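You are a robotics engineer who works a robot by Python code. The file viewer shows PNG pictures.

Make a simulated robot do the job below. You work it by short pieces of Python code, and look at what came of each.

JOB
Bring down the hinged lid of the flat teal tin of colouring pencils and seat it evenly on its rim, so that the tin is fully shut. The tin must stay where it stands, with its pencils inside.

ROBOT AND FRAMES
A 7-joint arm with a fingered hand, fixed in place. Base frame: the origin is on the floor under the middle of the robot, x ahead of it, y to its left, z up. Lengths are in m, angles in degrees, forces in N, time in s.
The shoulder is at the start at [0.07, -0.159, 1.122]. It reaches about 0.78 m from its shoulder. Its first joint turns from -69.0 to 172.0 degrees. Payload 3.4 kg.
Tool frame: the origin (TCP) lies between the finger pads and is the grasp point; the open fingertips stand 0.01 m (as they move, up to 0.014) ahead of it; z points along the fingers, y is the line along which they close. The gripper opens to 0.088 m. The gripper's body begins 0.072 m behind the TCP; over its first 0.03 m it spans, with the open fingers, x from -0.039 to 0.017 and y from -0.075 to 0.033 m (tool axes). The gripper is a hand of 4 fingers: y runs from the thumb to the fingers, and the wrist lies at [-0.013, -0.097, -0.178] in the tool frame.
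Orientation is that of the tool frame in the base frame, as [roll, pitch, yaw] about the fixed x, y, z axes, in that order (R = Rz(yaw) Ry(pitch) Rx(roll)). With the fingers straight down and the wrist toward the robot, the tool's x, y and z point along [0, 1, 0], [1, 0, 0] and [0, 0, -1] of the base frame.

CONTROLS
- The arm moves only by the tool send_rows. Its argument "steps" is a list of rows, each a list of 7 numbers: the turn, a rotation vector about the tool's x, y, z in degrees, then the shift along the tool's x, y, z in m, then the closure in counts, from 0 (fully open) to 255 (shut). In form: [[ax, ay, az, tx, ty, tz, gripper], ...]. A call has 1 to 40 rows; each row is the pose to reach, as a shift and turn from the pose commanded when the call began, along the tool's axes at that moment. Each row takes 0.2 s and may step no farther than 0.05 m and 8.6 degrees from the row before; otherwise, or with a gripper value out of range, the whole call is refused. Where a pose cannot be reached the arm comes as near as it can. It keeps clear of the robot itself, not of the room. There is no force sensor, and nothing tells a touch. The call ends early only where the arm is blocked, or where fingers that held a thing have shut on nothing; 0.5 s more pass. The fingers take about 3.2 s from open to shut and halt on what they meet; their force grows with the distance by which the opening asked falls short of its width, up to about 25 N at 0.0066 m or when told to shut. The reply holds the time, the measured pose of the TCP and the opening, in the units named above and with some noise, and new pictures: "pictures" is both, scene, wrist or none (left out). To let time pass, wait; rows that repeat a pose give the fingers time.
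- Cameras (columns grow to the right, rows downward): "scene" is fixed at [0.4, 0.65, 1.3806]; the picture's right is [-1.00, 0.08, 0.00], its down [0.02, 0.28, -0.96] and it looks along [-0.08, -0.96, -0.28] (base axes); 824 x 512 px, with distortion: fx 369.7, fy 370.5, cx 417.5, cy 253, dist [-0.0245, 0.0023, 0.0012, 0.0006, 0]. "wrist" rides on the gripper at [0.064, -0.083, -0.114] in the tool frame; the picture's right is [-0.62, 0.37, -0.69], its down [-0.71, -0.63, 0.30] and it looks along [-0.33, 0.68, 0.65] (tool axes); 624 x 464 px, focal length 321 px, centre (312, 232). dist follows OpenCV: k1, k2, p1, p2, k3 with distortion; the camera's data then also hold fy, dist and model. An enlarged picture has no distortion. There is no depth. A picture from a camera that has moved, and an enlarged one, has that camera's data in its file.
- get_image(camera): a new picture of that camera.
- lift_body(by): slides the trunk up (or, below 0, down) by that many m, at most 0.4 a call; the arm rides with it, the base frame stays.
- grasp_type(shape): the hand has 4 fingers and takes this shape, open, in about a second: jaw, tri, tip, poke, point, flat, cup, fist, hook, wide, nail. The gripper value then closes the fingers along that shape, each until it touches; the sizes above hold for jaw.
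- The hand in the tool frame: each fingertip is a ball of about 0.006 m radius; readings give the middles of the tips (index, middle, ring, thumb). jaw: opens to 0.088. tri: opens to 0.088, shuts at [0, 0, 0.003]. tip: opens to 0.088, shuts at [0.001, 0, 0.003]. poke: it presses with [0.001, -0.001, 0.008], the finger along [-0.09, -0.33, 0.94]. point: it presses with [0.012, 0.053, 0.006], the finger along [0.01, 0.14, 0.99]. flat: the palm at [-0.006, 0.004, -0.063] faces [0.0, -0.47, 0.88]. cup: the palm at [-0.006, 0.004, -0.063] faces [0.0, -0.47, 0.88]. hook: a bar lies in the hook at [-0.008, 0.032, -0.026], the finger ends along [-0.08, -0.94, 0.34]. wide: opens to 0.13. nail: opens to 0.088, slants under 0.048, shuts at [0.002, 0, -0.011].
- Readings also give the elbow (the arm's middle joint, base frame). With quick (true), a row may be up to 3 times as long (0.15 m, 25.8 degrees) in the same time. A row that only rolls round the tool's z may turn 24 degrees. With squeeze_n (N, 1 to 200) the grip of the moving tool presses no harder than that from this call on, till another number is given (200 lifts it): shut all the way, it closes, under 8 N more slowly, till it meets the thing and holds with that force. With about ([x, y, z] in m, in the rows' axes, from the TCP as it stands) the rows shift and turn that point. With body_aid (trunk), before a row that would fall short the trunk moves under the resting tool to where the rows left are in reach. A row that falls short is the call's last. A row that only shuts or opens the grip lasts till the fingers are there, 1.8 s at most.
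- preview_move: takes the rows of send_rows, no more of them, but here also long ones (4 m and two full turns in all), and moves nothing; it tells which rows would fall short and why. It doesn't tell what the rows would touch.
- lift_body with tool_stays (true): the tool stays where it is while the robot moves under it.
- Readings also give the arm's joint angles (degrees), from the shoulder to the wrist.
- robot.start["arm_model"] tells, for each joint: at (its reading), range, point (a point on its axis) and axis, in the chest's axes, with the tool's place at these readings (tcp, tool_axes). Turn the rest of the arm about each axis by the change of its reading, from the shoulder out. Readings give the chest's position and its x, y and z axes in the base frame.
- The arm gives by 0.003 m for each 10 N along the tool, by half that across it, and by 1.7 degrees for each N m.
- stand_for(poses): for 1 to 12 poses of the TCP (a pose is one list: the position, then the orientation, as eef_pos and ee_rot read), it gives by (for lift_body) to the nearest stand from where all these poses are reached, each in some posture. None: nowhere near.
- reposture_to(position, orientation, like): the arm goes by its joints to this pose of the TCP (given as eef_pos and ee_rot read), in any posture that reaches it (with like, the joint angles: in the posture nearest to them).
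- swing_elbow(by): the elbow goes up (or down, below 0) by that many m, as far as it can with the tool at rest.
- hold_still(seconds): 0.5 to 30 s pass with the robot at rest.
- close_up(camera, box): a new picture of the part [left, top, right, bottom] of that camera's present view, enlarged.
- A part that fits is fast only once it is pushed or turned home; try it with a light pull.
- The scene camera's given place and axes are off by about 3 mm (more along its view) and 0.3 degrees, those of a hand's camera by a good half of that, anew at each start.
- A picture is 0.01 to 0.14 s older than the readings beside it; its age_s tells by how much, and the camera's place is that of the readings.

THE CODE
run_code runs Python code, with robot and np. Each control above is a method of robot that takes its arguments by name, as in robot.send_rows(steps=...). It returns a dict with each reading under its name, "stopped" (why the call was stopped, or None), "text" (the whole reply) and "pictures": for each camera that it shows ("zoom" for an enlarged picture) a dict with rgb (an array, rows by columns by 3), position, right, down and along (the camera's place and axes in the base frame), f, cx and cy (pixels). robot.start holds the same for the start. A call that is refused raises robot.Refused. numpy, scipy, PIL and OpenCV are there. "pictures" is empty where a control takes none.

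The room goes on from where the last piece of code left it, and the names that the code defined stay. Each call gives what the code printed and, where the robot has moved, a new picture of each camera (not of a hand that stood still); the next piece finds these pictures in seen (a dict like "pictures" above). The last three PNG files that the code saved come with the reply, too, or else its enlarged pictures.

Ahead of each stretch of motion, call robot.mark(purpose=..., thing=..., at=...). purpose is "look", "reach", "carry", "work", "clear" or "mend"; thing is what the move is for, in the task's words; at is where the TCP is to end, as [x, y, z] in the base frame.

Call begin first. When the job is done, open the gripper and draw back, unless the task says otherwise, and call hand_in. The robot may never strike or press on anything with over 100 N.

Request:
begin()

```text
The code runs in /workdir/runs/start0.
clock: 0.0
eef_pos: [0.396, -0.2305, 1.1087]
ee_rot: [-180.0, 0.0, 90.1]
opening: 0.0875
shape: jaw
fingertips: [[0.005, 0.0494, 0.0024], [-0.0092, 0.0499, 0.0041], [-0.0227, 0.0508, 0.0], [0.0006, -0.0503, 0.0014]]
joint angles: [169.4, 80.6, 44.2, 129.8, 92.5, 83.1, -133.5]
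elbow: [0.1019, -0.431, 1.1804]
trunk travel left (down, up): [-0.744, 0.096]
chest position: [0.0, -0.0031, 1.121]
chest axes: [[1.0, -0.0004, 0.0], [0.0004, 1.0, 0.0016], [0.0, -0.0016, 1.0]]
at 0 s; pictures: scene, wrist
```

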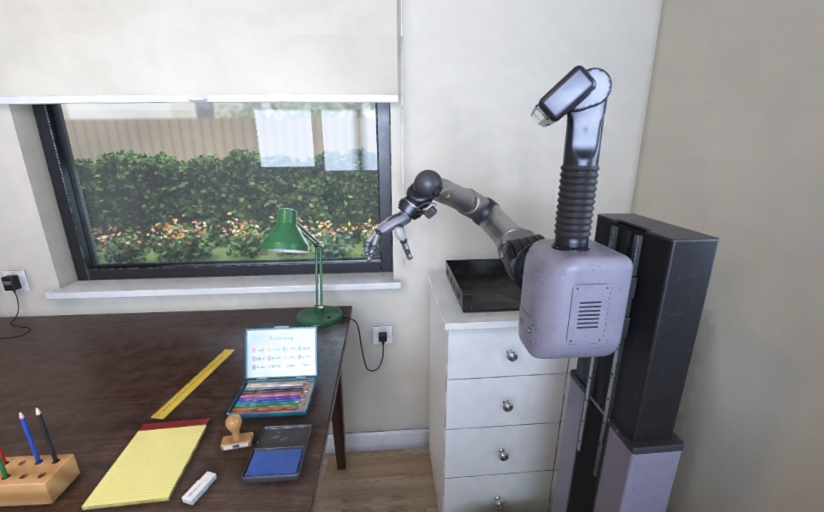

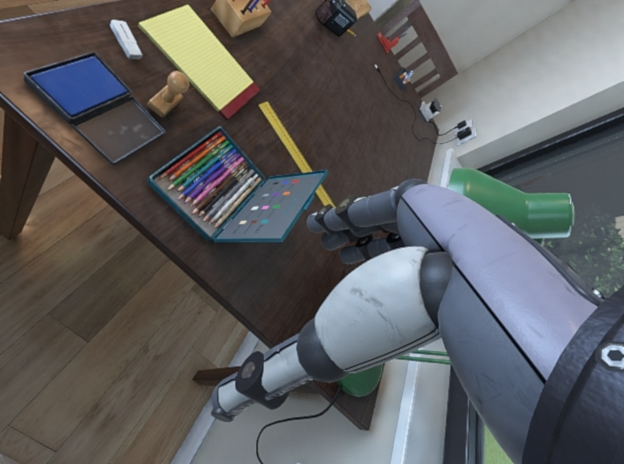

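```python
import pprint
S=robot.start
for k,v in S.items():
    if k!='pictures': print(k, v)
for k,p in S['pictures'].items():
    print(k,{a:b for a,b in p.items() if a!='rgb'})
z1=robot.close_up(camera='scene',box=[205,310,345,430])
z2=robot.close_up(camera='wrist',box=[135,110,345,260])
for z in (z1,z2):
    p=z['pictures']['zoom']; print(p['rgb'].shape,{a:b for a,b in p.items() if a!='rgb'})
```

```text
stopped None
text clock: 0.0
eef_pos: [0.396, -0.2305, 1.1087]
ee_rot: [-180.0, 0.0, 90.1]
opening: 0.0875
shape: jaw
fingertips: [[0.005, 0.0494, 0.0024], [-0.0092, 0.0499, 0.0041], [-0.0227, 0.0508, 0.0], [0.0006, -0.0503, 0.0014]]
joint angles: [169.4, 80.6, 44.2, 129.8, 92.5, 83.1, -133.5]
elbow: [0.1019, -0.431, 1.1804]
trunk travel left (down, up): [-0.744, 0.096]
chest position: [0.0, -0.0031, 1.121]
chest axes: [[1.0, -0.0004, 0.0], [0.0004, 1.0, 0.0016], [0.0, -0.0016, 1.0]]
clock 0.0
eef_pos [0.396, -0.2305, 1.1087]
ee_rot [-180.0, 0.0, 90.1]
opening 0.0875
shape jaw
fingertips [[0.005, 0.0494, 0.0024], [-0.0092, 0.0499, 0.0041], [-0.0227, 0.0508, 0.0], [0.0006, -0.0503, 0.0014]]
joint angles [169.4, 80.6, 44.2, 129.8, 92.5, 83.1, -133.5]
elbow [0.1019, -0.431, 1.1804]
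trunk travel left (down, up) [-0.744, 0.096]
chest position [0.0, -0.0031, 1.121]
chest axes [[1.0, -0.0004, 0.0], [0.0004, 1.0, 0.0016], [0.0, -0.0016, 1.0]]
arm_model {'at': [169.44, 80.56, 44.2, 129.85, 92.47, 83.07, -133.51], 'range': [[-66.0, 170.0], [-23.0, 147.0], [-147.0, 147.0], [2.0, 144.0], [-164.0, 164.0], [-115.0, 115.0], [-172.0, 172.0]], 'point': [[0.07, -0.0904, 0.0004], [0.07, -0.157, 0.0005], [0.0725, -0.2398, 0.0142], [0.1021, -0.4296, 0.0616], [0.1758, -0.3817, 0.1045], [0.2988, -0.2385, 0.1668], [0.3319, -0.2386, 0.1229]], 'axis': [[0.0, -1.0, 0.0016], [0.9831, -0.0003, -0.1833], [0.0301, -0.9862, 0.1628], [-0.5556, 0.1189, 0.8229], [0.6186, 0.7204, 0.3136], [-0.5789, 0.6878, -0.438], [0.6019, -0.0019, -0.7985]], 'slides': [False, False, False, False, False, False, False], 'tcp': [0.3957, -0.2263, -0.011], 'tool_axes': [[0.0004, 1.0, -0.0021], [1.0, -0.0004, 0.0002], [0.0002, -0.0021, -1.0]]}
scene {'position': array([0.4   , 0.65  , 1.3806]), 'right': array([-0.9965,  0.0835,  0.    ]), 'down': array([ 0.0238,  0.2835, -0.9587]), 'along': array([-0.0801, -0.9553, -0.2844]), 'f': 369.7, 'cx': 417.5, 'cy': 253.0, 'fy': 370.5, 'dist': array([-0.0245,  0.0023,  0.0012,  0.0006,  0.    ]), 'model': 'radial', 'age_s': 0.066}
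wrist {'position': array([ 0.3107, -0.1646,  1.2238]), 'right': array([ 0.3673, -0.6219,  0.6915]), 'down': array([-0.6301, -0.7133, -0.3069]), 'along': array([ 0.6841, -0.323 , -0.6539]), 'f': 321.3, 'cx': 312.0, 'cy': 232.0, 'age_s': 0.024}
(511, 824, 3) {'position': array([0.4   , 0.65  , 1.3806]), 'right': array([-0.9965,  0.0835,  0.    ]), 'down': array([ 0.0238,  0.2835, -0.9587]), 'along': array([-0.0801, -0.9553, -0.2844]), 'f': 1551.8, 'cx': 1016.2, 'cy': -239.2, 'age_s': 0.066}
(464, 624, 3) {'position': array([ 0.3107, -0.1646,  1.2238]), 'right': array([ 0.3673, -0.6219,  0.6915]), 'down': array([-0.6301, -0.7133, -0.3069]), 'along': array([ 0.6841, -0.323 , -0.6539]), 'f': 954.8, 'cx': 525.9, 'cy': 371.7, 'age_s': 0.024}
at 0 s; pictures: 002_zoom.png, 003_zoom.png
```

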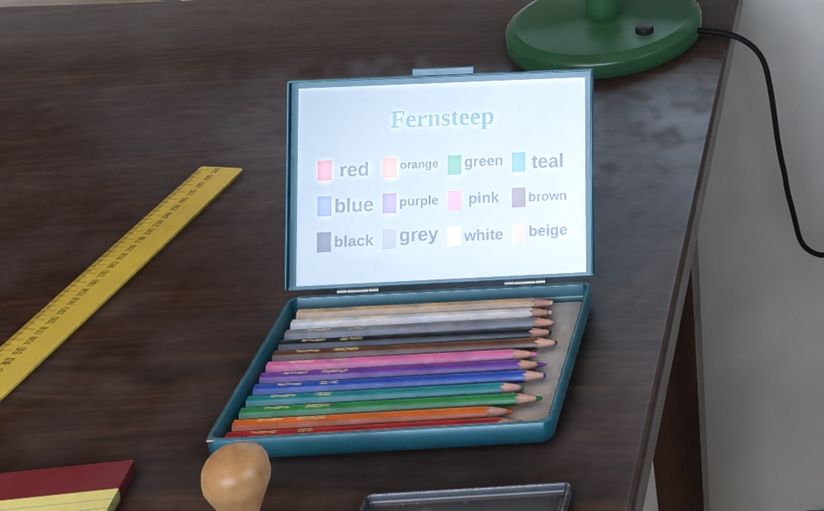

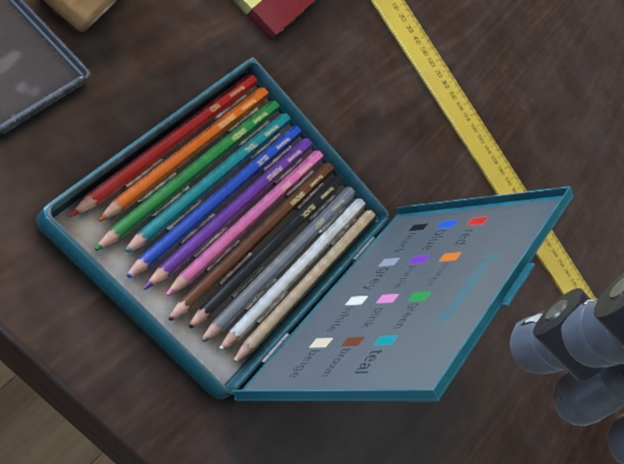

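```python
from PIL import Image, ImageDraw
from scipy.spatial.transform import Rotation as Rot
Z1=z1['pictures']['zoom'];Z2=z2['pictures']['zoom']
def ray(p,uv):
    d=p['right']*(uv[0]-p['cx'])/p['f']+p['down']*(uv[1]-p['cy'])/p.get('fy',p['f'])+p['along']
    return np.array(p['position']),d/np.linalg.norm(d)
def tri(*obs):
    A=np.zeros((3,3));b=np.zeros(3);rs=[ray(p,uv) for p,uv in obs]
    for o,d in rs:
        M=np.eye(3)-np.outer(d,d);A+=M;b+=M@o
    x=np.linalg.solve(A,b)
    return x,[np.linalg.norm(np.cross(x-o,d)) for o,d in rs]
def proj(p,X):
    v=np.array(X)-p['position'];z=v@p['along']
    return np.array([p['cx']+p['f']*(v@p['right'])/z,p['cy']+p.get('fy',p['f'])*(v@p['down'])/z])
def onz(p,uv,z):
    o,d=ray(p,uv);return o+d*(z-o[2])/d[2]
np.set_printoptions(precision=4,suppress=True)
for n,a,b in [('lid top far',(288,82),(571,187)),('lid top near',(593,69),(438,400)),('lid bot far',(286,290),(398,207)),('lid bot near',(593,275),(236,399)),('tray front far',(207,440),(254,58)),('tray front near',(553,424),(42,210)),('tab far',(413,69),(533,263)),('tab near',(473,67),(507,307))]:
    print(n,*tri((Z1,a),(Z2,b)))
z3=robot.close_up(camera='scene',box=[220,365,325,425])
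z4=robot.close_up(camera='wrist',box=[140,120,280,250])
z5=robot.close_up(camera='scene',box=[220,190,440,350])
```

```text
lid top far [ 0.7941 -0.2905  0.8947] [np.float64(0.0006762268319928346), np.float64(0.0006762268319927344)]
lid top near [ 0.6007 -0.2962  0.8922] [np.float64(0.0013459893158660847), np.float64(0.0013459893158658562)]
lid bot far [ 0.7934 -0.2404  0.7741] [np.float64(0.0003718854619651338), np.float64(0.0003718854619653224)]
lid bot near [ 0.601  -0.2454  0.7698] [np.float64(0.001493145397237799), np.float64(0.0014931453972375527)]
tray front far [ 0.7908 -0.1109  0.7674] [np.float64(0.0010054675060482603), np.float64(0.0010054675060483702)]
tray front near [ 0.6013 -0.1103  0.7662] [np.float64(7.507838802394208e-05), np.float64(7.507838802380473e-05)]
tab far [ 0.7164 -0.2964  0.8971] [np.float64(0.0012215623577486743), np.float64(0.0012215623577484353)]
tab near [ 0.6784 -0.2987  0.8954] [np.float64(0.0016274385925446593), np.float64(0.0016274385925445455)]
at 0 s; pictures: 004_zoom.png, 005_zoom.png, 006_zoom.png
```

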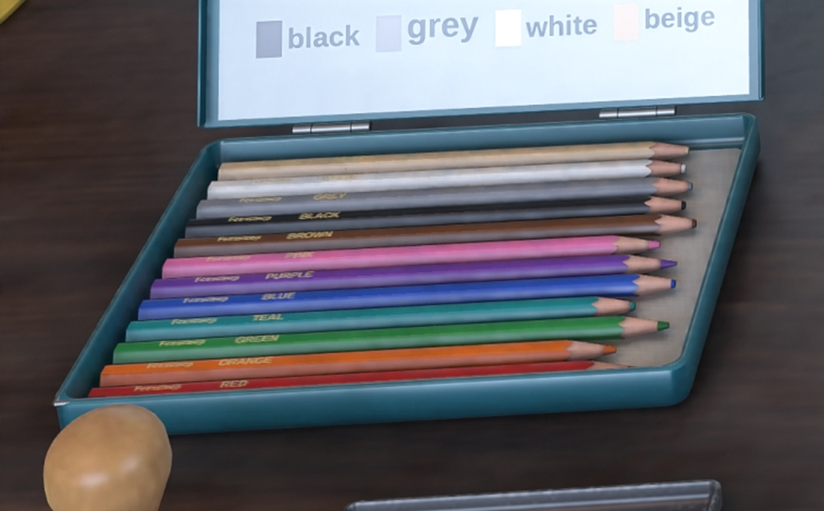

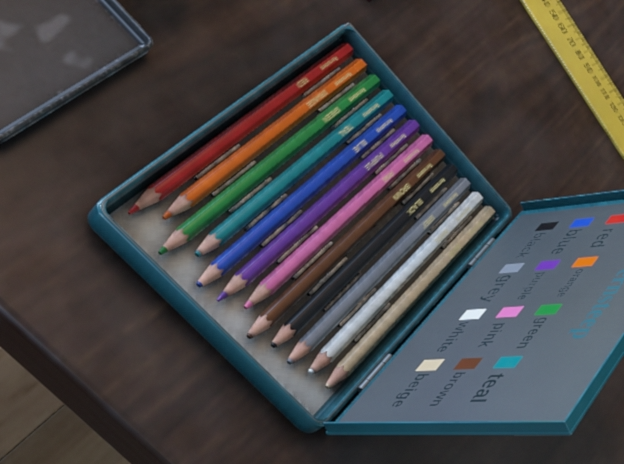

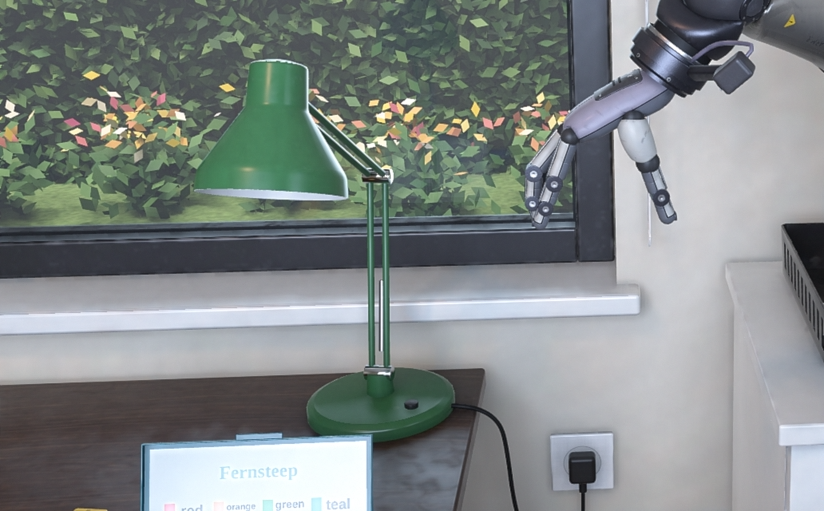

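```python
Z3=z3['pictures']['zoom'];Z4=z4['pictures']['zoom'];Z5=z5['pictures']['zoom'];W0=S['pictures']['wrist']
print('lamp top',*tri((Z5,(278,63)),(W0,(572,214))))
print('hinge far',*tri((Z3,(331,128)),(Z4,(482,249))))
print('hinge near',*tri((Z3,(637,113)),(Z4,(375,371))))
print('lamp base',onz(Z5,(380,400),0.765))
print('stamp top',*tri((Z3,(107,462)),(W0,(178,82))))
z6=robot.close_up(camera='wrist',box=[400,130,624,300])
z7=robot.close_up(camera='wrist',box=[260,160,350,250])
z8=robot.close_up(camera='wrist',box=[190,190,270,255])
```

```text
lamp top [ 0.6935 -0.4606  1.1944] [np.float64(0.0003544455179439768), np.float64(0.00035444551794422765)]
hinge far [ 0.7497 -0.2419  0.7698] [np.float64(0.0007432099202614702), np.float64(0.0007432099202614079)]
hinge near [ 0.6445 -0.2431  0.7685] [np.float64(0.0014562576197320264), np.float64(0.00145625761973197)]
lamp base [ 0.6611 -0.6318  0.765 ]
stamp top [ 0.7361 -0.0265  0.8143] [np.float64(0.0017554161755501231), np.float64(0.0017554161755502225)]
at 0 s; pictures: 007_zoom.png, 008_zoom.png, 009_zoom.png
```

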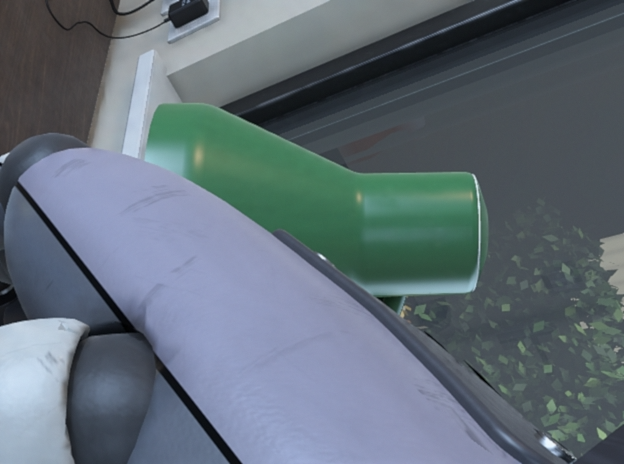

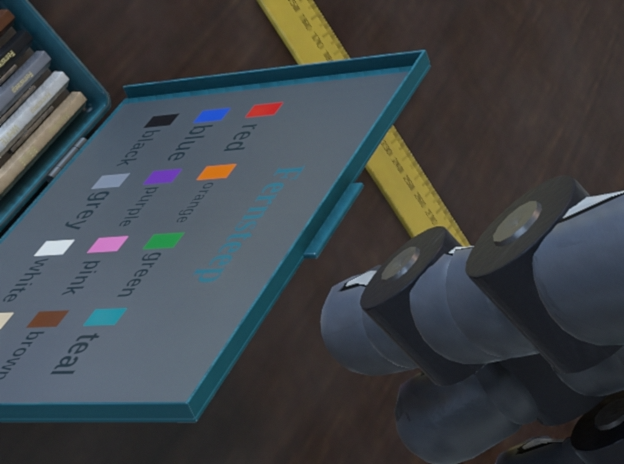

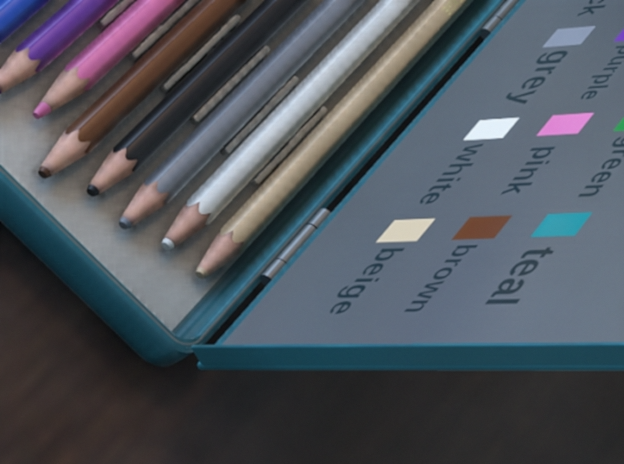

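```python
robot.mark(purpose='reach',thing='lid of the teal pencil tin',at=[0.697,-0.32,0.865])
r=robot.grasp_type(shape='poke')
print(r['text'])
z9=robot.close_up(camera='scene',box=[345,165,465,275])
```

```text
clock: 1.6
eef_pos: [0.3963, -0.2307, 1.1088]
ee_rot: [-180.0, 0.0, 90.1]
opening: 0.0
shape: poke
fingertips: [[0.0014, 0.0054, 0.0043], [-0.0081, -0.0033, -0.0378], [-0.0216, -0.0058, -0.0434], [0.0099, 0.0015, -0.0304]]
joint angles: [169.4, 80.6, 44.2, 129.8, 92.5, 83.1, -133.6]
elbow: [0.1017, -0.43, 1.1836]
trunk travel left (down, up): [-0.744, 0.096]
chest position: [0.0, -0.0031, 1.121]
chest axes: [[1.0, 0.0, 0.0], [0.0, 1.0, 0.0016], [0.0, -0.0016, 1.0]]
at 2 s; pictures: scene, wrist, 011_zoom.png
```

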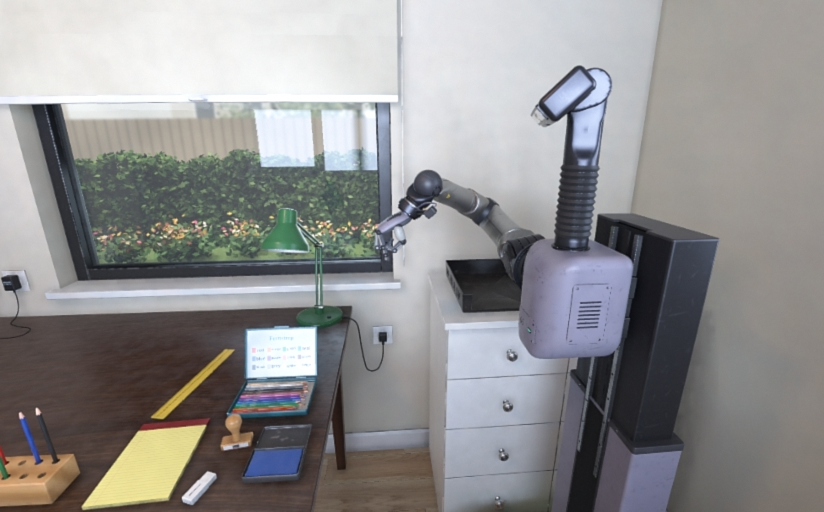

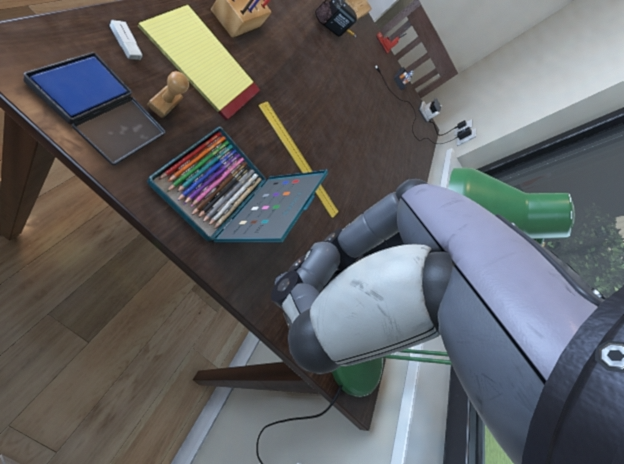

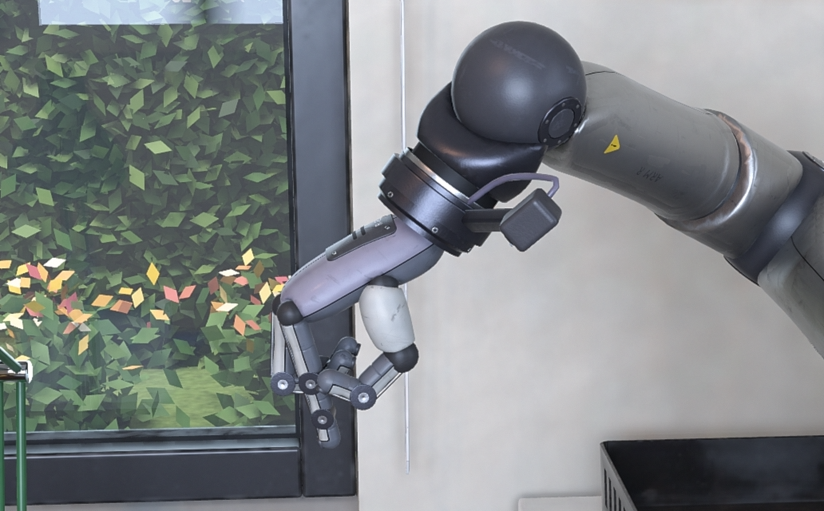

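```python
from scipy.spatial.transform import Slerp
R0=Rot.from_matrix(np.array([[0,1,0],[1,0,0],[0,0,-1]]).T)
def ori(roll,pitch): return Rot.from_euler('x',roll,degrees=True)*Rot.from_euler('y',-pitch,degrees=True)*R0
TIP=np.array([0.0014,0.0054,0.0043])
cmdP=np.array(r['eef_pos']);cmdR=Rot.from_euler('xyz',r['ee_rot'],degrees=True)
def rows(poses,P=None,R=None,g=0):
    P=cmdP if P is None else P;R=cmdR if R is None else R
    return [[*map(float,(R.inv()*Q).as_rotvec(degrees=True)),*map(float,R.inv().apply(p-P)),g] for p,Q in poses]
def go(poses,**k):
    global cmdP,cmdR
    out=robot.send_rows(steps=rows(poses),**k)
    print(out['text'])
    if out['stopped'] is None: cmdP,cmdR=poses[-1]
    else:
        cmdP=np.array(out['eef_pos']);cmdR=Rot.from_euler('xyz',out['ee_rot'],degrees=True)
    print('aim',poses[-1][0],'tip',tipof(out))
    return out
def tipof(o): return np.array(o['eef_pos'])+Rot.from_euler('xyz',o['ee_rot'],degrees=True).apply(o['fingertips'][0])
def pose(tip,Q): return (np.array(tip)-Q.apply(TIP),Q)
H=np.array([0.697,-0.2425,0.769])
def arc(th,rad=0.118,off=0.007):
    t=np.radians(th);return H+rad*np.array([0,np.cos(t),np.sin(t)])+off*np.array([0,-np.sin(t),np.cos(t)])
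p0=cmdP+cmdR.apply(TIP);p3=arc(122);p1=np.array([0.50,-0.28,1.02]);p2=np.array([0.66,-0.36,0.90])
Q1=ori(25,10);sl=Slerp([0,1],Rot.concatenate([cmdR,Q1]))
app=[]
N=16
for i in range(1,N+1):
    s=i/N;s=s*s*(3-2*s)
    p=(1-s)**3*p0+3*(1-s)**2*s*p1+3*(1-s)*s*s*p2+s**3*p3
    app.append(pose(p,sl(s)))
    w=app[-1][0]+app[-1][1].apply([-0.013,-0.097,-0.178])
    print(p,w,round(np.hypot(np.hypot(w[0]-0.6935,w[1]+0.46)-0.07,max(0,1.07-w[2])),3))
sw=[pose(arc(th),ori(np.interp(th,[0,60,122],[4,15,25]),10)) for th in np.linspace(115,0,20)]
print(robot.preview_move(steps=rows(app+sw))['text'])
```

```text
[ 0.405  -0.231   1.1016] [ 0.3023 -0.2464  1.2837] 0.376
[ 0.4147 -0.236   1.0934] [ 0.311  -0.2538  1.2747] 0.365
[ 0.4303 -0.244   1.0803] [ 0.325  -0.2654  1.2602] 0.347
[ 0.4516 -0.2546  1.0628] [ 0.3443 -0.2808  1.2409] 0.323
[ 0.4777 -0.2673  1.0415] [ 0.368  -0.299   1.2172] 0.293
[ 0.5077 -0.2812  1.0175] [ 0.3953 -0.3189  1.1903] 0.26
[ 0.5398 -0.2951  0.9919] [ 0.4247 -0.3391  1.1614] 0.225
[ 0.5723 -0.3075  0.9662] [ 0.4543 -0.358   1.1319] 0.19
[ 0.6032 -0.3174  0.9419] [ 0.4824 -0.374   1.1035] 0.158
[ 0.6308 -0.3238  0.92  ] [ 0.5073 -0.3862  1.0774] 0.13
[ 0.6537 -0.3262  0.9017] [ 0.5277 -0.394   1.0549] 0.109
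[ 0.6714 -0.3251  0.8874] [ 0.5432 -0.3975  1.0366] 0.099
[ 0.6838 -0.3214  0.877 ] [ 0.5538 -0.3975  1.0228] 0.096
[ 0.6916 -0.3166  0.8703] [ 0.5602 -0.3956  1.0133] 0.096
[ 0.6957 -0.3126  0.8666] [ 0.5635 -0.3933  1.0077] 0.098
[ 0.697  -0.311   0.8654] [ 0.5645 -0.3924  1.0059] 0.099
would fall short: row 12, 13, 14, 15, 16, 17, 18, 19 (row 12: joint 7 at its end (1 is at the shoulder); short by 0.024 m and 2.0 degrees; another posture of the arm reaches the last pose; with body_aid the robot looks for a place from which the rows are in reach)
fingertips at the last pose, as now bent (base frame): [[0.696, -0.123, 0.778], [0.681, -0.135, 0.817], [0.677, -0.149, 0.821], [0.686, -0.117, 0.812]]
at 2 s; pictures: scene, wrist
```

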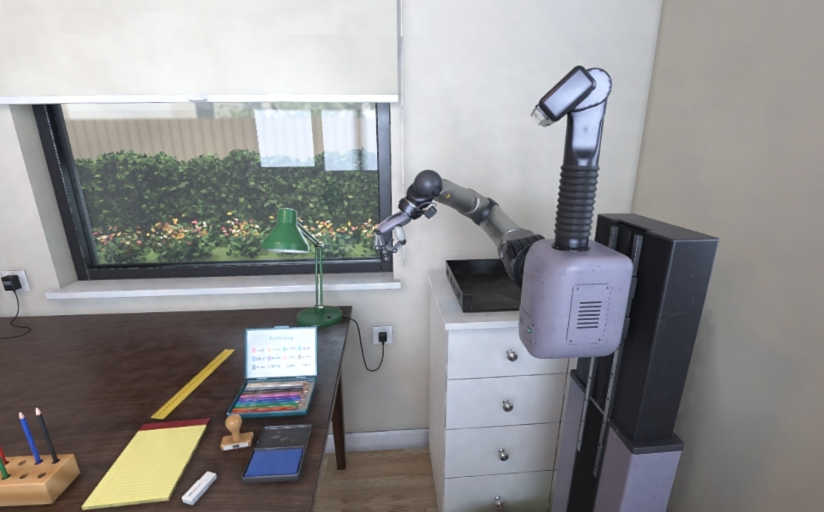

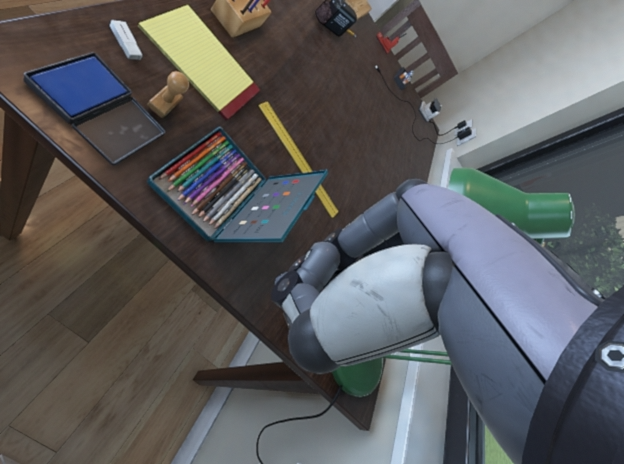

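```python
def ori(roll,pitch,yaw=0): return Rot.from_euler('x',roll,degrees=True)*Rot.from_euler('z',yaw,degrees=True)*Rot.from_euler('y',-pitch,degrees=True)*R0
def plan(roll,pitch,yaw,pe=10,ye=0):
    sl=Slerp([0,1],Rot.concatenate([cmdR,ori(roll,pitch,yaw)]))
    app=[]
    for i in range(1,N+1):
        s=i/N;s=s*s*(3-2*s)
        app.append(pose((1-s)**3*p0+3*(1-s)**2*s*p1+3*(1-s)*s*s*p2+s**3*p3,sl(s)))
    sw=[pose(arc(th),ori(np.interp(th,[0,122],[4,roll]),np.interp(th,[0,122],[pe,pitch]),np.interp(th,[0,122],[ye,yaw]))) for th in np.linspace(115,0,20)]
    return app,sw
for c in [(25,0,0),(25,20,0),(25,10,15),(25,10,-15),(15,10,0),(15,0,0),(20,5,15),(20,5,-15),(10,10,0)]:
    a,s_=plan(*c)
    print(c,robot.preview_move(steps=rows(a+s_))['text'].split('\n')[0][:200])
```

```text
(25, 0, 0) would fall short: row 10, 11, 12, 13, 14, 15, 16, 17, 18, 19, 20 (row 10: joint 7 at its end (1 is at the shoulder); short by 0.008 m and 0.0 degrees; another posture of the arm reaches the last pose;
(25, 20, 0) would fall short: row 12, 13, 14, 15, 16, 17 (row 12: joint 7 at its end (1 is at the shoulder); short by 0.007 m and 1.0 degrees; another posture of the arm reaches the last pose; with body_aid the r
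(25, 10, 15) would fall short: row 9, 10, 11, 12, 13, 14, 15, 16, 17, 18, 19, 20, 21, 22, 23, 24 (row 9: joint 7 at its end (1 is at the shoulder); short by 0.012 m and 1.0 degrees; another posture of the arm reac
(25, 10, -15) every row is in reach
(15, 10, 0) would fall short: row 12, 13, 14, 15, 16, 17 (row 12: joint 7 at its end (1 is at the shoulder); short by 0.006 m and 0.0 degrees; another posture of the arm reaches the last pose; with body_aid the r
(15, 0, 0) would fall short: row 11, 12, 13, 14, 15, 16, 17, 18, 19 (row 11: joint 7 at its end (1 is at the shoulder); short by 0.009 m and 0.0 degrees; another posture of the arm reaches the last pose; with bo
(20, 5, 15) would fall short: row 9, 10, 11, 12, 13, 14, 15, 16, 17, 18, 19, 20, 21, 22, 23, 24 (row 9: joint 7 at its end (1 is at the shoulder); short by 0.018 m and 1.0 degrees; another posture of the arm reac
(20, 5, -15) every row is in reach
(10, 10, 0) would fall short: row 15, 16 (row 15: joint 7 at its end (1 is at the shoulder); short by 0.005 m and 0.0 degrees; another posture of the arm reaches the last pose; with body_aid the robot looks for a
at 2 s; pictures: scene, wrist
```

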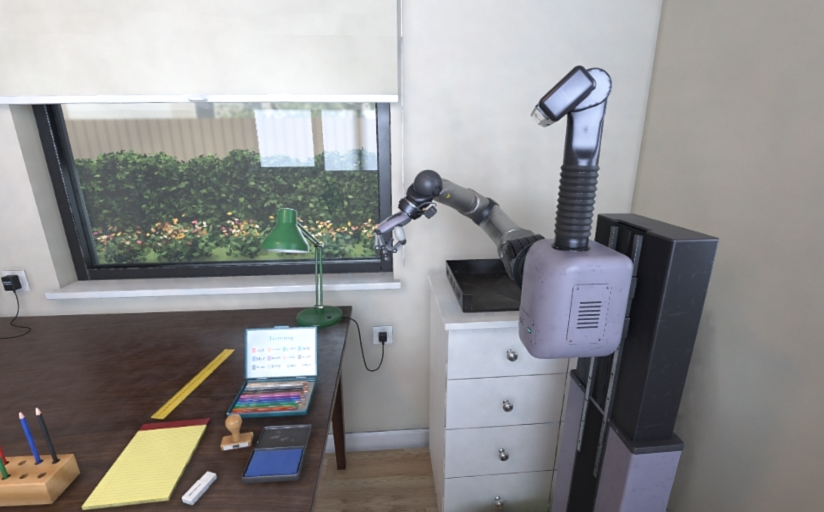

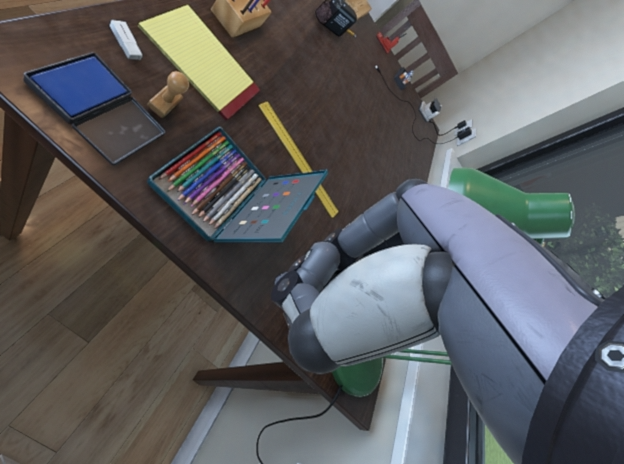

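```python
p3=arc(124,0.120)
app,sw=plan(27,10,-17)
pv=robot.preview_move(steps=rows(app+sw))['text'];print(pv)
t=np.radians(113.5);u=np.array([0,np.cos(t),np.sin(t)]);n=np.array([0,-np.sin(t),np.cos(t)])
def dl(X):
    d=X-H;return np.linalg.norm([max(0,abs(d[0])-0.097),max(0,d@u-0.139),d@n])
pts={'tip':(TIP,0.006),'thumbIP':([0.012,-0.0133,-0.02],0.008),'thumbMCP':([0.01,-0.035,-0.042],0.01),'cam':([0.064,-0.083,-0.114],0.025)}
cl={k:min(dl(p+Q.apply(v))-rr for p,Q in app) for k,(v,rr) in pts.items()};print(cl)
if pv.startswith('every') and min(cl.values())>0.008:
    robot.mark(purpose='reach',thing='lid of the teal pencil tin',at=list(map(float,app[-1][0])))
    r=go(app)
    za=robot.close_up(camera='scene',box=[205,270,385,425])
```

```text
every row is in reach
fingertips at the last pose, as now bent (base frame): [[0.696, -0.123, 0.778], [0.681, -0.135, 0.817], [0.677, -0.149, 0.821], [0.686, -0.117, 0.812]]
{'tip': np.float64(0.022751047412005405), 'thumbIP': np.float64(0.005290176149232538), 'thumbMCP': np.float64(0.009722751006385222), 'cam': np.float64(0.07629255835005014)}
at 2 s; pictures: scene, wrist
```

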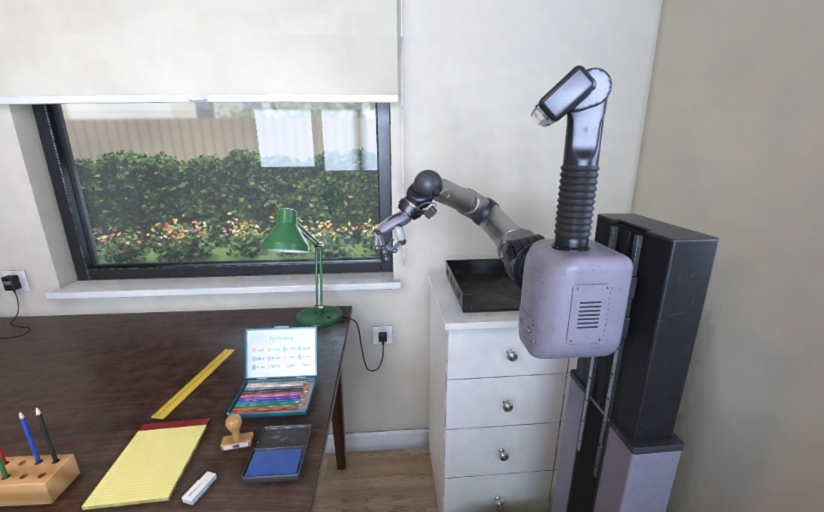

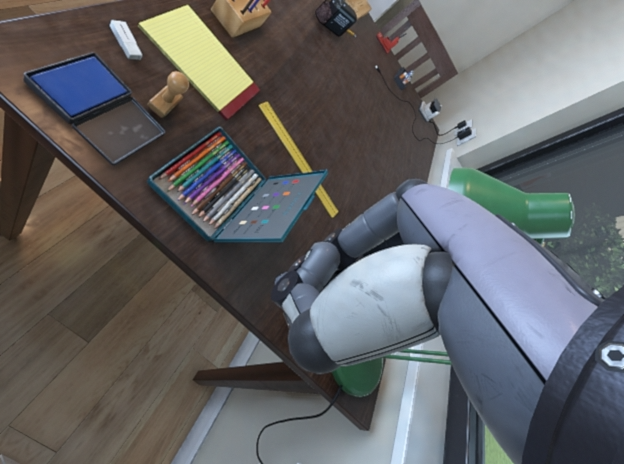

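```python
zb=robot.close_up(camera='wrist',box=[255,240,375,380])['pictures']['zoom']
zc=robot.close_up(camera='scene',box=[365,220,415,265])['pictures']['zoom']
for nm,z in (('b',zb),('c',zc)):
    im=Image.fromarray(z['rgb']);d=ImageDraw.Draw(im)
    for v in [TIP,[0.0099,0.0015,-0.0304],[0.012,-0.0133,-0.02],[0.01,-0.035,-0.042]]:
        q=proj(z,cmdP+cmdR.apply(v));d.ellipse([q[0]-3,q[1]-3,q[0]+3,q[1]+3],fill='red')
    im.save(nm+'.png')
```

```text
at 2 s; pictures: b.png, c.png
```

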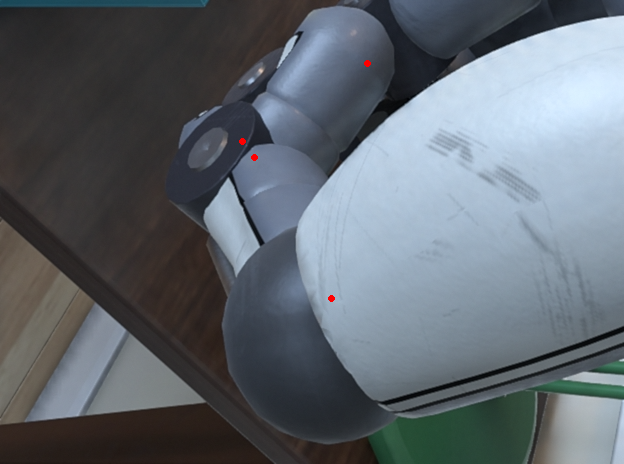

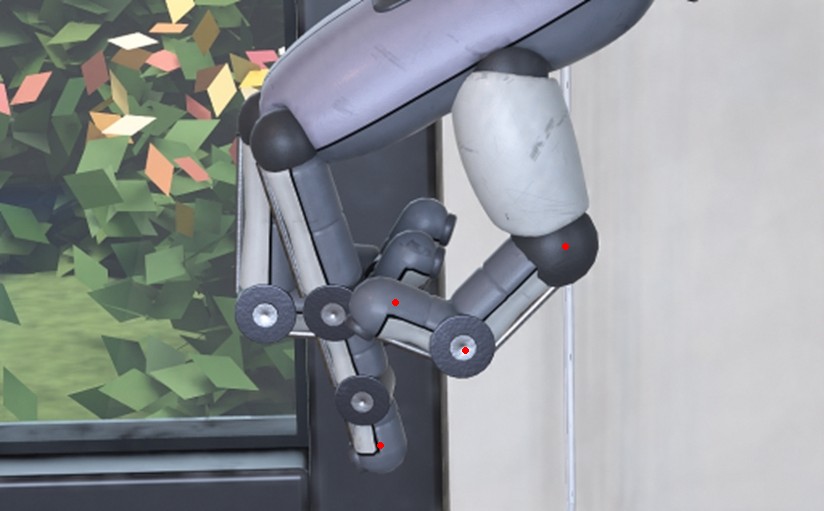

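```python
def tool(X): return cmdR.inv().apply(X-cmdP)
ip,e=tri((zb,(207,150)),(zc,(463,349)));ip=tool(ip);print('IP face',ip,e)
mc,e=tri((zb,(330,332)),(zc,(560,245)));mc=tool(mc);print('MCP',mc,e)
dp,e=tri((zb,(252,76)),(zc,(362,401)));dp=tool(dp);print('DIP face',dp,e)
ang=np.linspace(0,2*np.pi,24,endpoint=False)
disc=np.array([ip+[-dx,0.007*np.cos(a),0.007*np.sin(a)] for a in ang for dx in (0,0.006,0.012)])
for c in [(27,10,-17),(27,0,-20),(35,0,-25),(35,5,-22),(40,5,-25),(40,0,-28),(35,-5,-28),(45,5,-28)]:
    p,Q=pose(arc(113.5,0.122),ori(*c))
    D=p+Q.apply(disc)-H
    m=(D@n)<0.003
    a,s_=plan(*c)
    w=np.array([pp+QQ.apply([-0.013,-0.097,-0.178]) for pp,QQ in a+s_])
    print(c,'thumb min n %.4f'%(D@n).min(),'min r in front',(D[m]@u).min() if m.any() else None,'x',D[:,0].min().round(3),D[:,0].max().round(3),'lamp',np.hypot(np.hypot(w[:,0]-0.6935,w[:,1]+0.46)-0.07,np.maximum(0,1.07-w[:,2])).min().round(3),robot.preview_move(steps=rows(a+s_))['text'].split('\n')[0][:110])
```

```text
IP face [ 0.0168 -0.0145 -0.02  ] [np.float64(0.0025148687231365163), np.float64(0.002514868723136505)]
MCP [ 0.0065 -0.0351 -0.0405] [np.float64(0.0014391648116334431), np.float64(0.0014391648116334464)]
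DIP face [ 0.0105  0.008  -0.0075] [np.float64(0.0017455000761254407), np.float64(0.0017455000761254255)]
(27, 10, -17) thumb min n -0.0155 min r in front 0.13608758165392387 x -0.028 -0.012 lamp 0.099 every row is in reach
(27, 0, -20) thumb min n -0.0152 min r in front 0.139855652908011 x -0.024 -0.007 lamp 0.065 every row is in reach
(35, 0, -25) thumb min n -0.0133 min r in front 0.14122144854711513 x -0.023 -0.005 lamp 0.058 would fall short: row 14, 15, 16 (row 14: joint 7 at its end (1 is at the shoulder); short by 0.008 m and 2.0 
(35, 5, -22) thumb min n -0.0135 min r in front 0.13938723501772066 x -0.026 -0.008 lamp 0.075 every row is in reach
(40, 5, -25) thumb min n -0.0124 min r in front 0.14027452365750295 x -0.025 -0.007 lamp 0.072 every row is in reach
(40, 0, -28) thumb min n -0.0118 min r in front 0.14205896776932492 x -0.022 -0.004 lamp 0.055 would fall short: row 13, 14, 15, 16 (row 13: joint 7 at its end (1 is at the shoulder); short by 0.006 m and 
(35, -5, -28) thumb min n -0.0128 min r in front 0.14278653777902628 x -0.02 -0.002 lamp 0.042 would fall short: row 13, 14, 15, 16, 17, 18 (row 13: joint 7 at its end (1 is at the shoulder); short by 0.01
(45, 5, -28) thumb min n -0.0110 min r in front 0.14116994948897676 x -0.024 -0.006 lamp 0.068 would fall short: row 15, 16 (row 15: joint 7 at its end (1 is at the shoulder); short by 0.005 m and 1.0 degr
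at 2 s; pictures: scene, wrist
```

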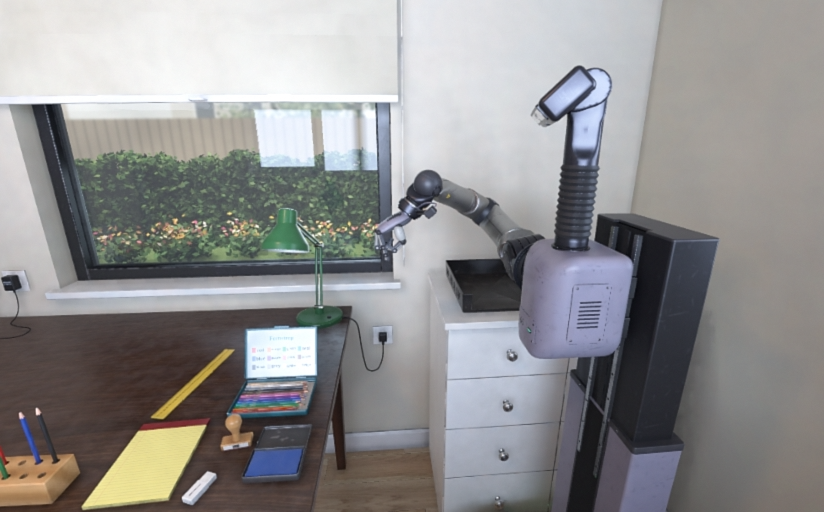

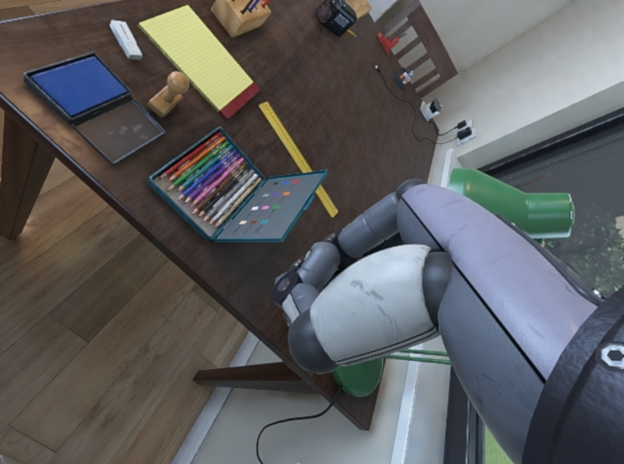

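```python
p3=arc(125,0.125)+[-0.013,0,0];p2=np.array([0.645,-0.36,0.90])
app,sw=plan(35,6,-23)
pv=robot.preview_move(steps=rows(app+sw))['text'];print(pv)
print({k:round(min(dl(p+Q.apply(v))-rr for p,Q in app),4) for k,(v,rr) in pts.items()})
if pv.startswith('every'):
    robot.mark(purpose='reach',thing='lid of the teal pencil tin',at=list(map(float,app[-1][0])))
    r=go(app)
    za=robot.close_up(camera='scene',box=[215,280,355,420])['pictures']['zoom']
```

```text
every row is in reach
fingertips at the last pose, as now bent (base frame): [[0.696, -0.123, 0.778], [0.681, -0.135, 0.817], [0.677, -0.149, 0.821], [0.686, -0.117, 0.812]]
{'tip': np.float64(0.0258), 'thumbIP': np.float64(0.012), 'thumbMCP': np.float64(0.022), 'cam': np.float64(0.0903)}
clock: 6.0
eef_pos: [0.6783, -0.3218, 0.8716]
ee_rot: [-170.8, -31.8, 62.6]
opening: 0.0
shape: poke
fingertips: [[0.0018, -0.0001, 0.0034], [-0.0079, -0.0031, -0.0388], [-0.0212, -0.0062, -0.0456], [0.0049, -0.0013, -0.0341]]
joint angles: [88.0, 44.7, 68.3, 41.9, 131.3, 37.1, -164.3]
elbow: [0.2877, -0.3377, 1.1022]
joints allow a turn about the tool's z of: [40.0, 0.0]
trunk travel left (down, up): [-0.744, 0.096]
chest position: [0.0015, -0.001, 1.1206]
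chest axes: [[1.0, 0.0, -0.0009], [0.0, 1.0, 0.0017], [0.0009, -0.0017, 1.0]]
aim [ 0.6781 -0.3213  0.871 ] tip [ 0.6792 -0.3186  0.8697]
at 6 s; pictures: scene, wrist, 040_zoom.png
```

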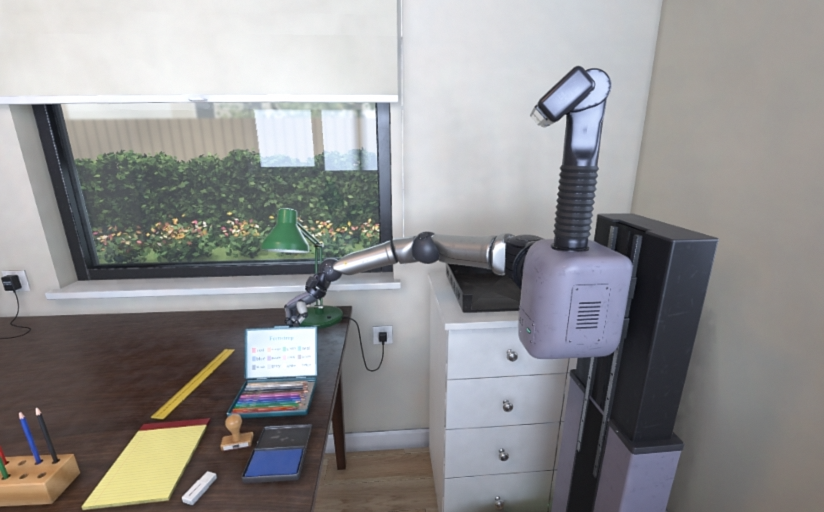

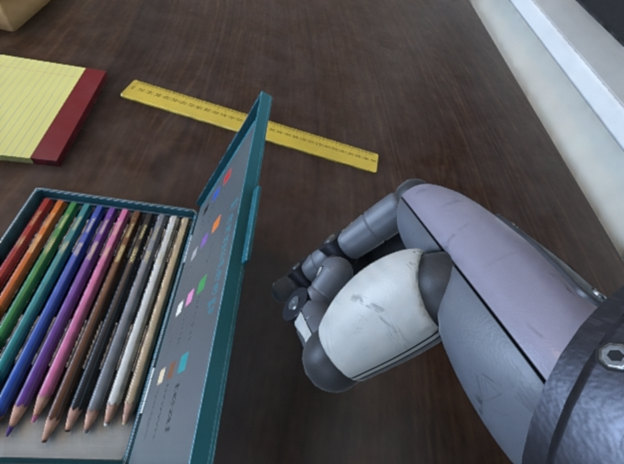

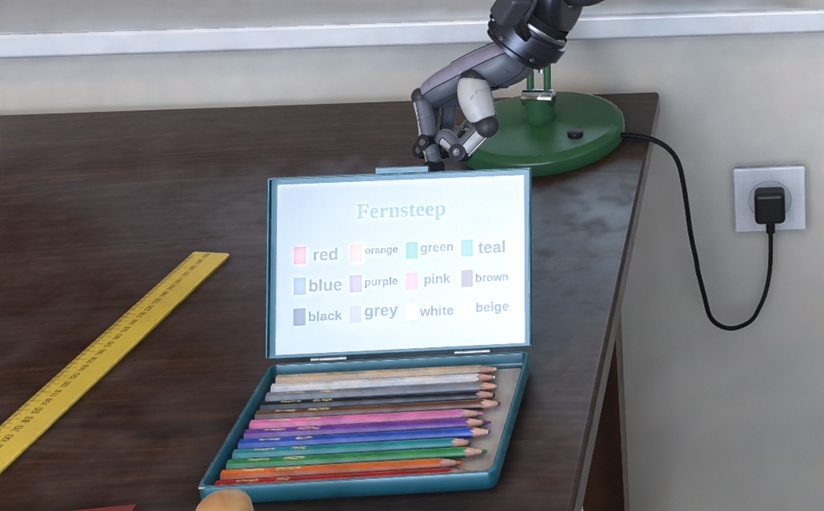

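```python
W1=seen['wrist']
zd=robot.close_up(camera='wrist',box=[0,70,400,464])['pictures']['zoom']
for nme,a,b,c in [('lid top far',(288,82),(571,187),(266,94)),('tab far',(413,69),(533,263),(259,187)),('tab near',(473,67),(507,307),(247,261)),('tray front far',(207,440),(254,58),(36,188)),('lid bot far',(286,290),(398,207),(197,200))]:
    print(nme,*tri((Z1,a),(Z2,b),(W1,c)))
im=Image.fromarray(zd['rgb']).resize((1248,928));d=ImageDraw.Draw(im)
for X in [[0.7497,-0.2419,0.7698],[0.6445,-0.2431,0.7685],[0.7941,-0.2905,0.8947],[0.7164,-0.2964,0.8971],[0.6784,-0.2987,0.8954],[0.7908,-0.1109,0.7674],tipof(r)]:
    q=2*proj(zd,X);d.ellipse([q[0]-3,q[1]-3,q[0]+3,q[1]+3],fill='red')
im.save('d.png')
```

```text
lid top far [ 0.7958 -0.2929  0.8934] [np.float64(0.0006789544349363475), np.float64(0.0020929982999177473), np.float64(0.0016301303711611155)]
tab far [ 0.7176 -0.2982  0.8961] [np.float64(0.0010458271124509102), np.float64(0.0020161368765281933), np.float64(0.0011993624295483832)]
tab near [ 0.6786 -0.299   0.8952] [np.float64(0.001630065657354952), np.float64(0.001647233338246066), np.float64(0.00022370788839173633)]
tray front far [ 0.7917 -0.1116  0.7665] [np.float64(0.0009568613147004265), np.float64(0.0014354871865236206), np.float64(0.0007384788995996287)]
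lid bot far [ 0.7958 -0.242   0.7733] [np.float64(0.0013990525721767962), np.float64(0.0020150745012322362), np.float64(0.002768526043401573)]
at 6 s; pictures: d.png
```

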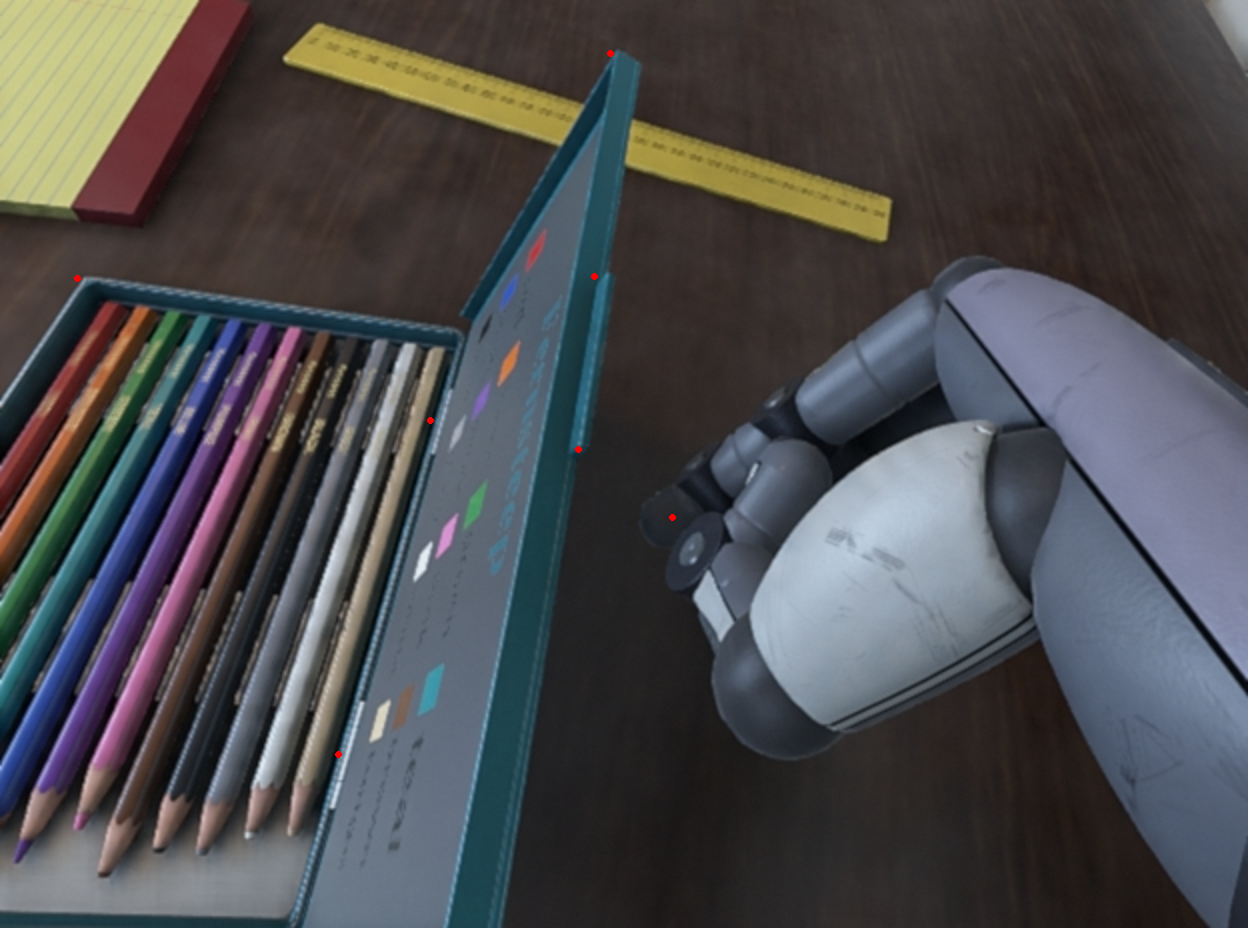

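```python
TIP=np.array([0.0018,-0.0001,0.0034])
H=np.array([0.698,-0.244,0.768])
def sweep(th):
    return pose(arc(th,0.122)+[np.interp(th,[10,70,122],[0,-0.014,-0.016]),0,0],
      ori(np.interp(th,[0,95,122],[4,32,35]),np.interp(th,[0,122],[12,6]),np.interp(th,[0,95,122],[-5,-21,-23])))
s1=[sweep(t) for t in (120,116,112,108,103,98,92,86,80)]
s2=[sweep(t) for t in (75,69,62,55,48,41,34,28,22,17,13,10,8)]
pv=robot.preview_move(steps=rows(s1+s2))['text'];print(pv)
if pv.startswith('every'):
    robot.mark(purpose='work',thing='lid of the teal pencil tin',at=list(map(float,s1[-1][0])))
    r=go(s1)
    ze=robot.close_up(camera='scene',box=[205,310,345,430])['pictures']['zoom']
```

```text
every row is in reach
fingertips at the last pose, as now bent (base frame): [[0.698, -0.123, 0.794], [0.685, -0.136, 0.833], [0.68, -0.149, 0.838], [0.689, -0.123, 0.83]]
clock: 8.4
eef_pos: [0.6837, -0.2308, 0.8915]
ee_rot: [-178.6, -26.2, 69.1]
opening: 0.0
shape: poke
fingertips: [[0.0018, -0.0001, 0.0034], [-0.0079, -0.0031, -0.0388], [-0.0212, -0.0062, -0.0456], [0.0049, -0.0013, -0.0341]]
joint angles: [103.5, 40.8, 48.5, 64.5, 108.5, 23.3, -131.1]
elbow: [0.2918, -0.325, 1.1552]
joints allow a turn about the tool's z of: [60.0, -20.0]
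trunk travel left (down, up): [-0.744, 0.096]
chest position: [0.0016, -0.0008, 1.1206]
chest axes: [[1.0, 0.0, -0.001], [0.0, 1.0, 0.0015], [0.001, -0.0015, 1.0]]
aim [ 0.6827 -0.2327  0.8916] tip [ 0.6846 -0.2278  0.8892]
at 8 s; pictures: scene, wrist, 045_zoom.png
```

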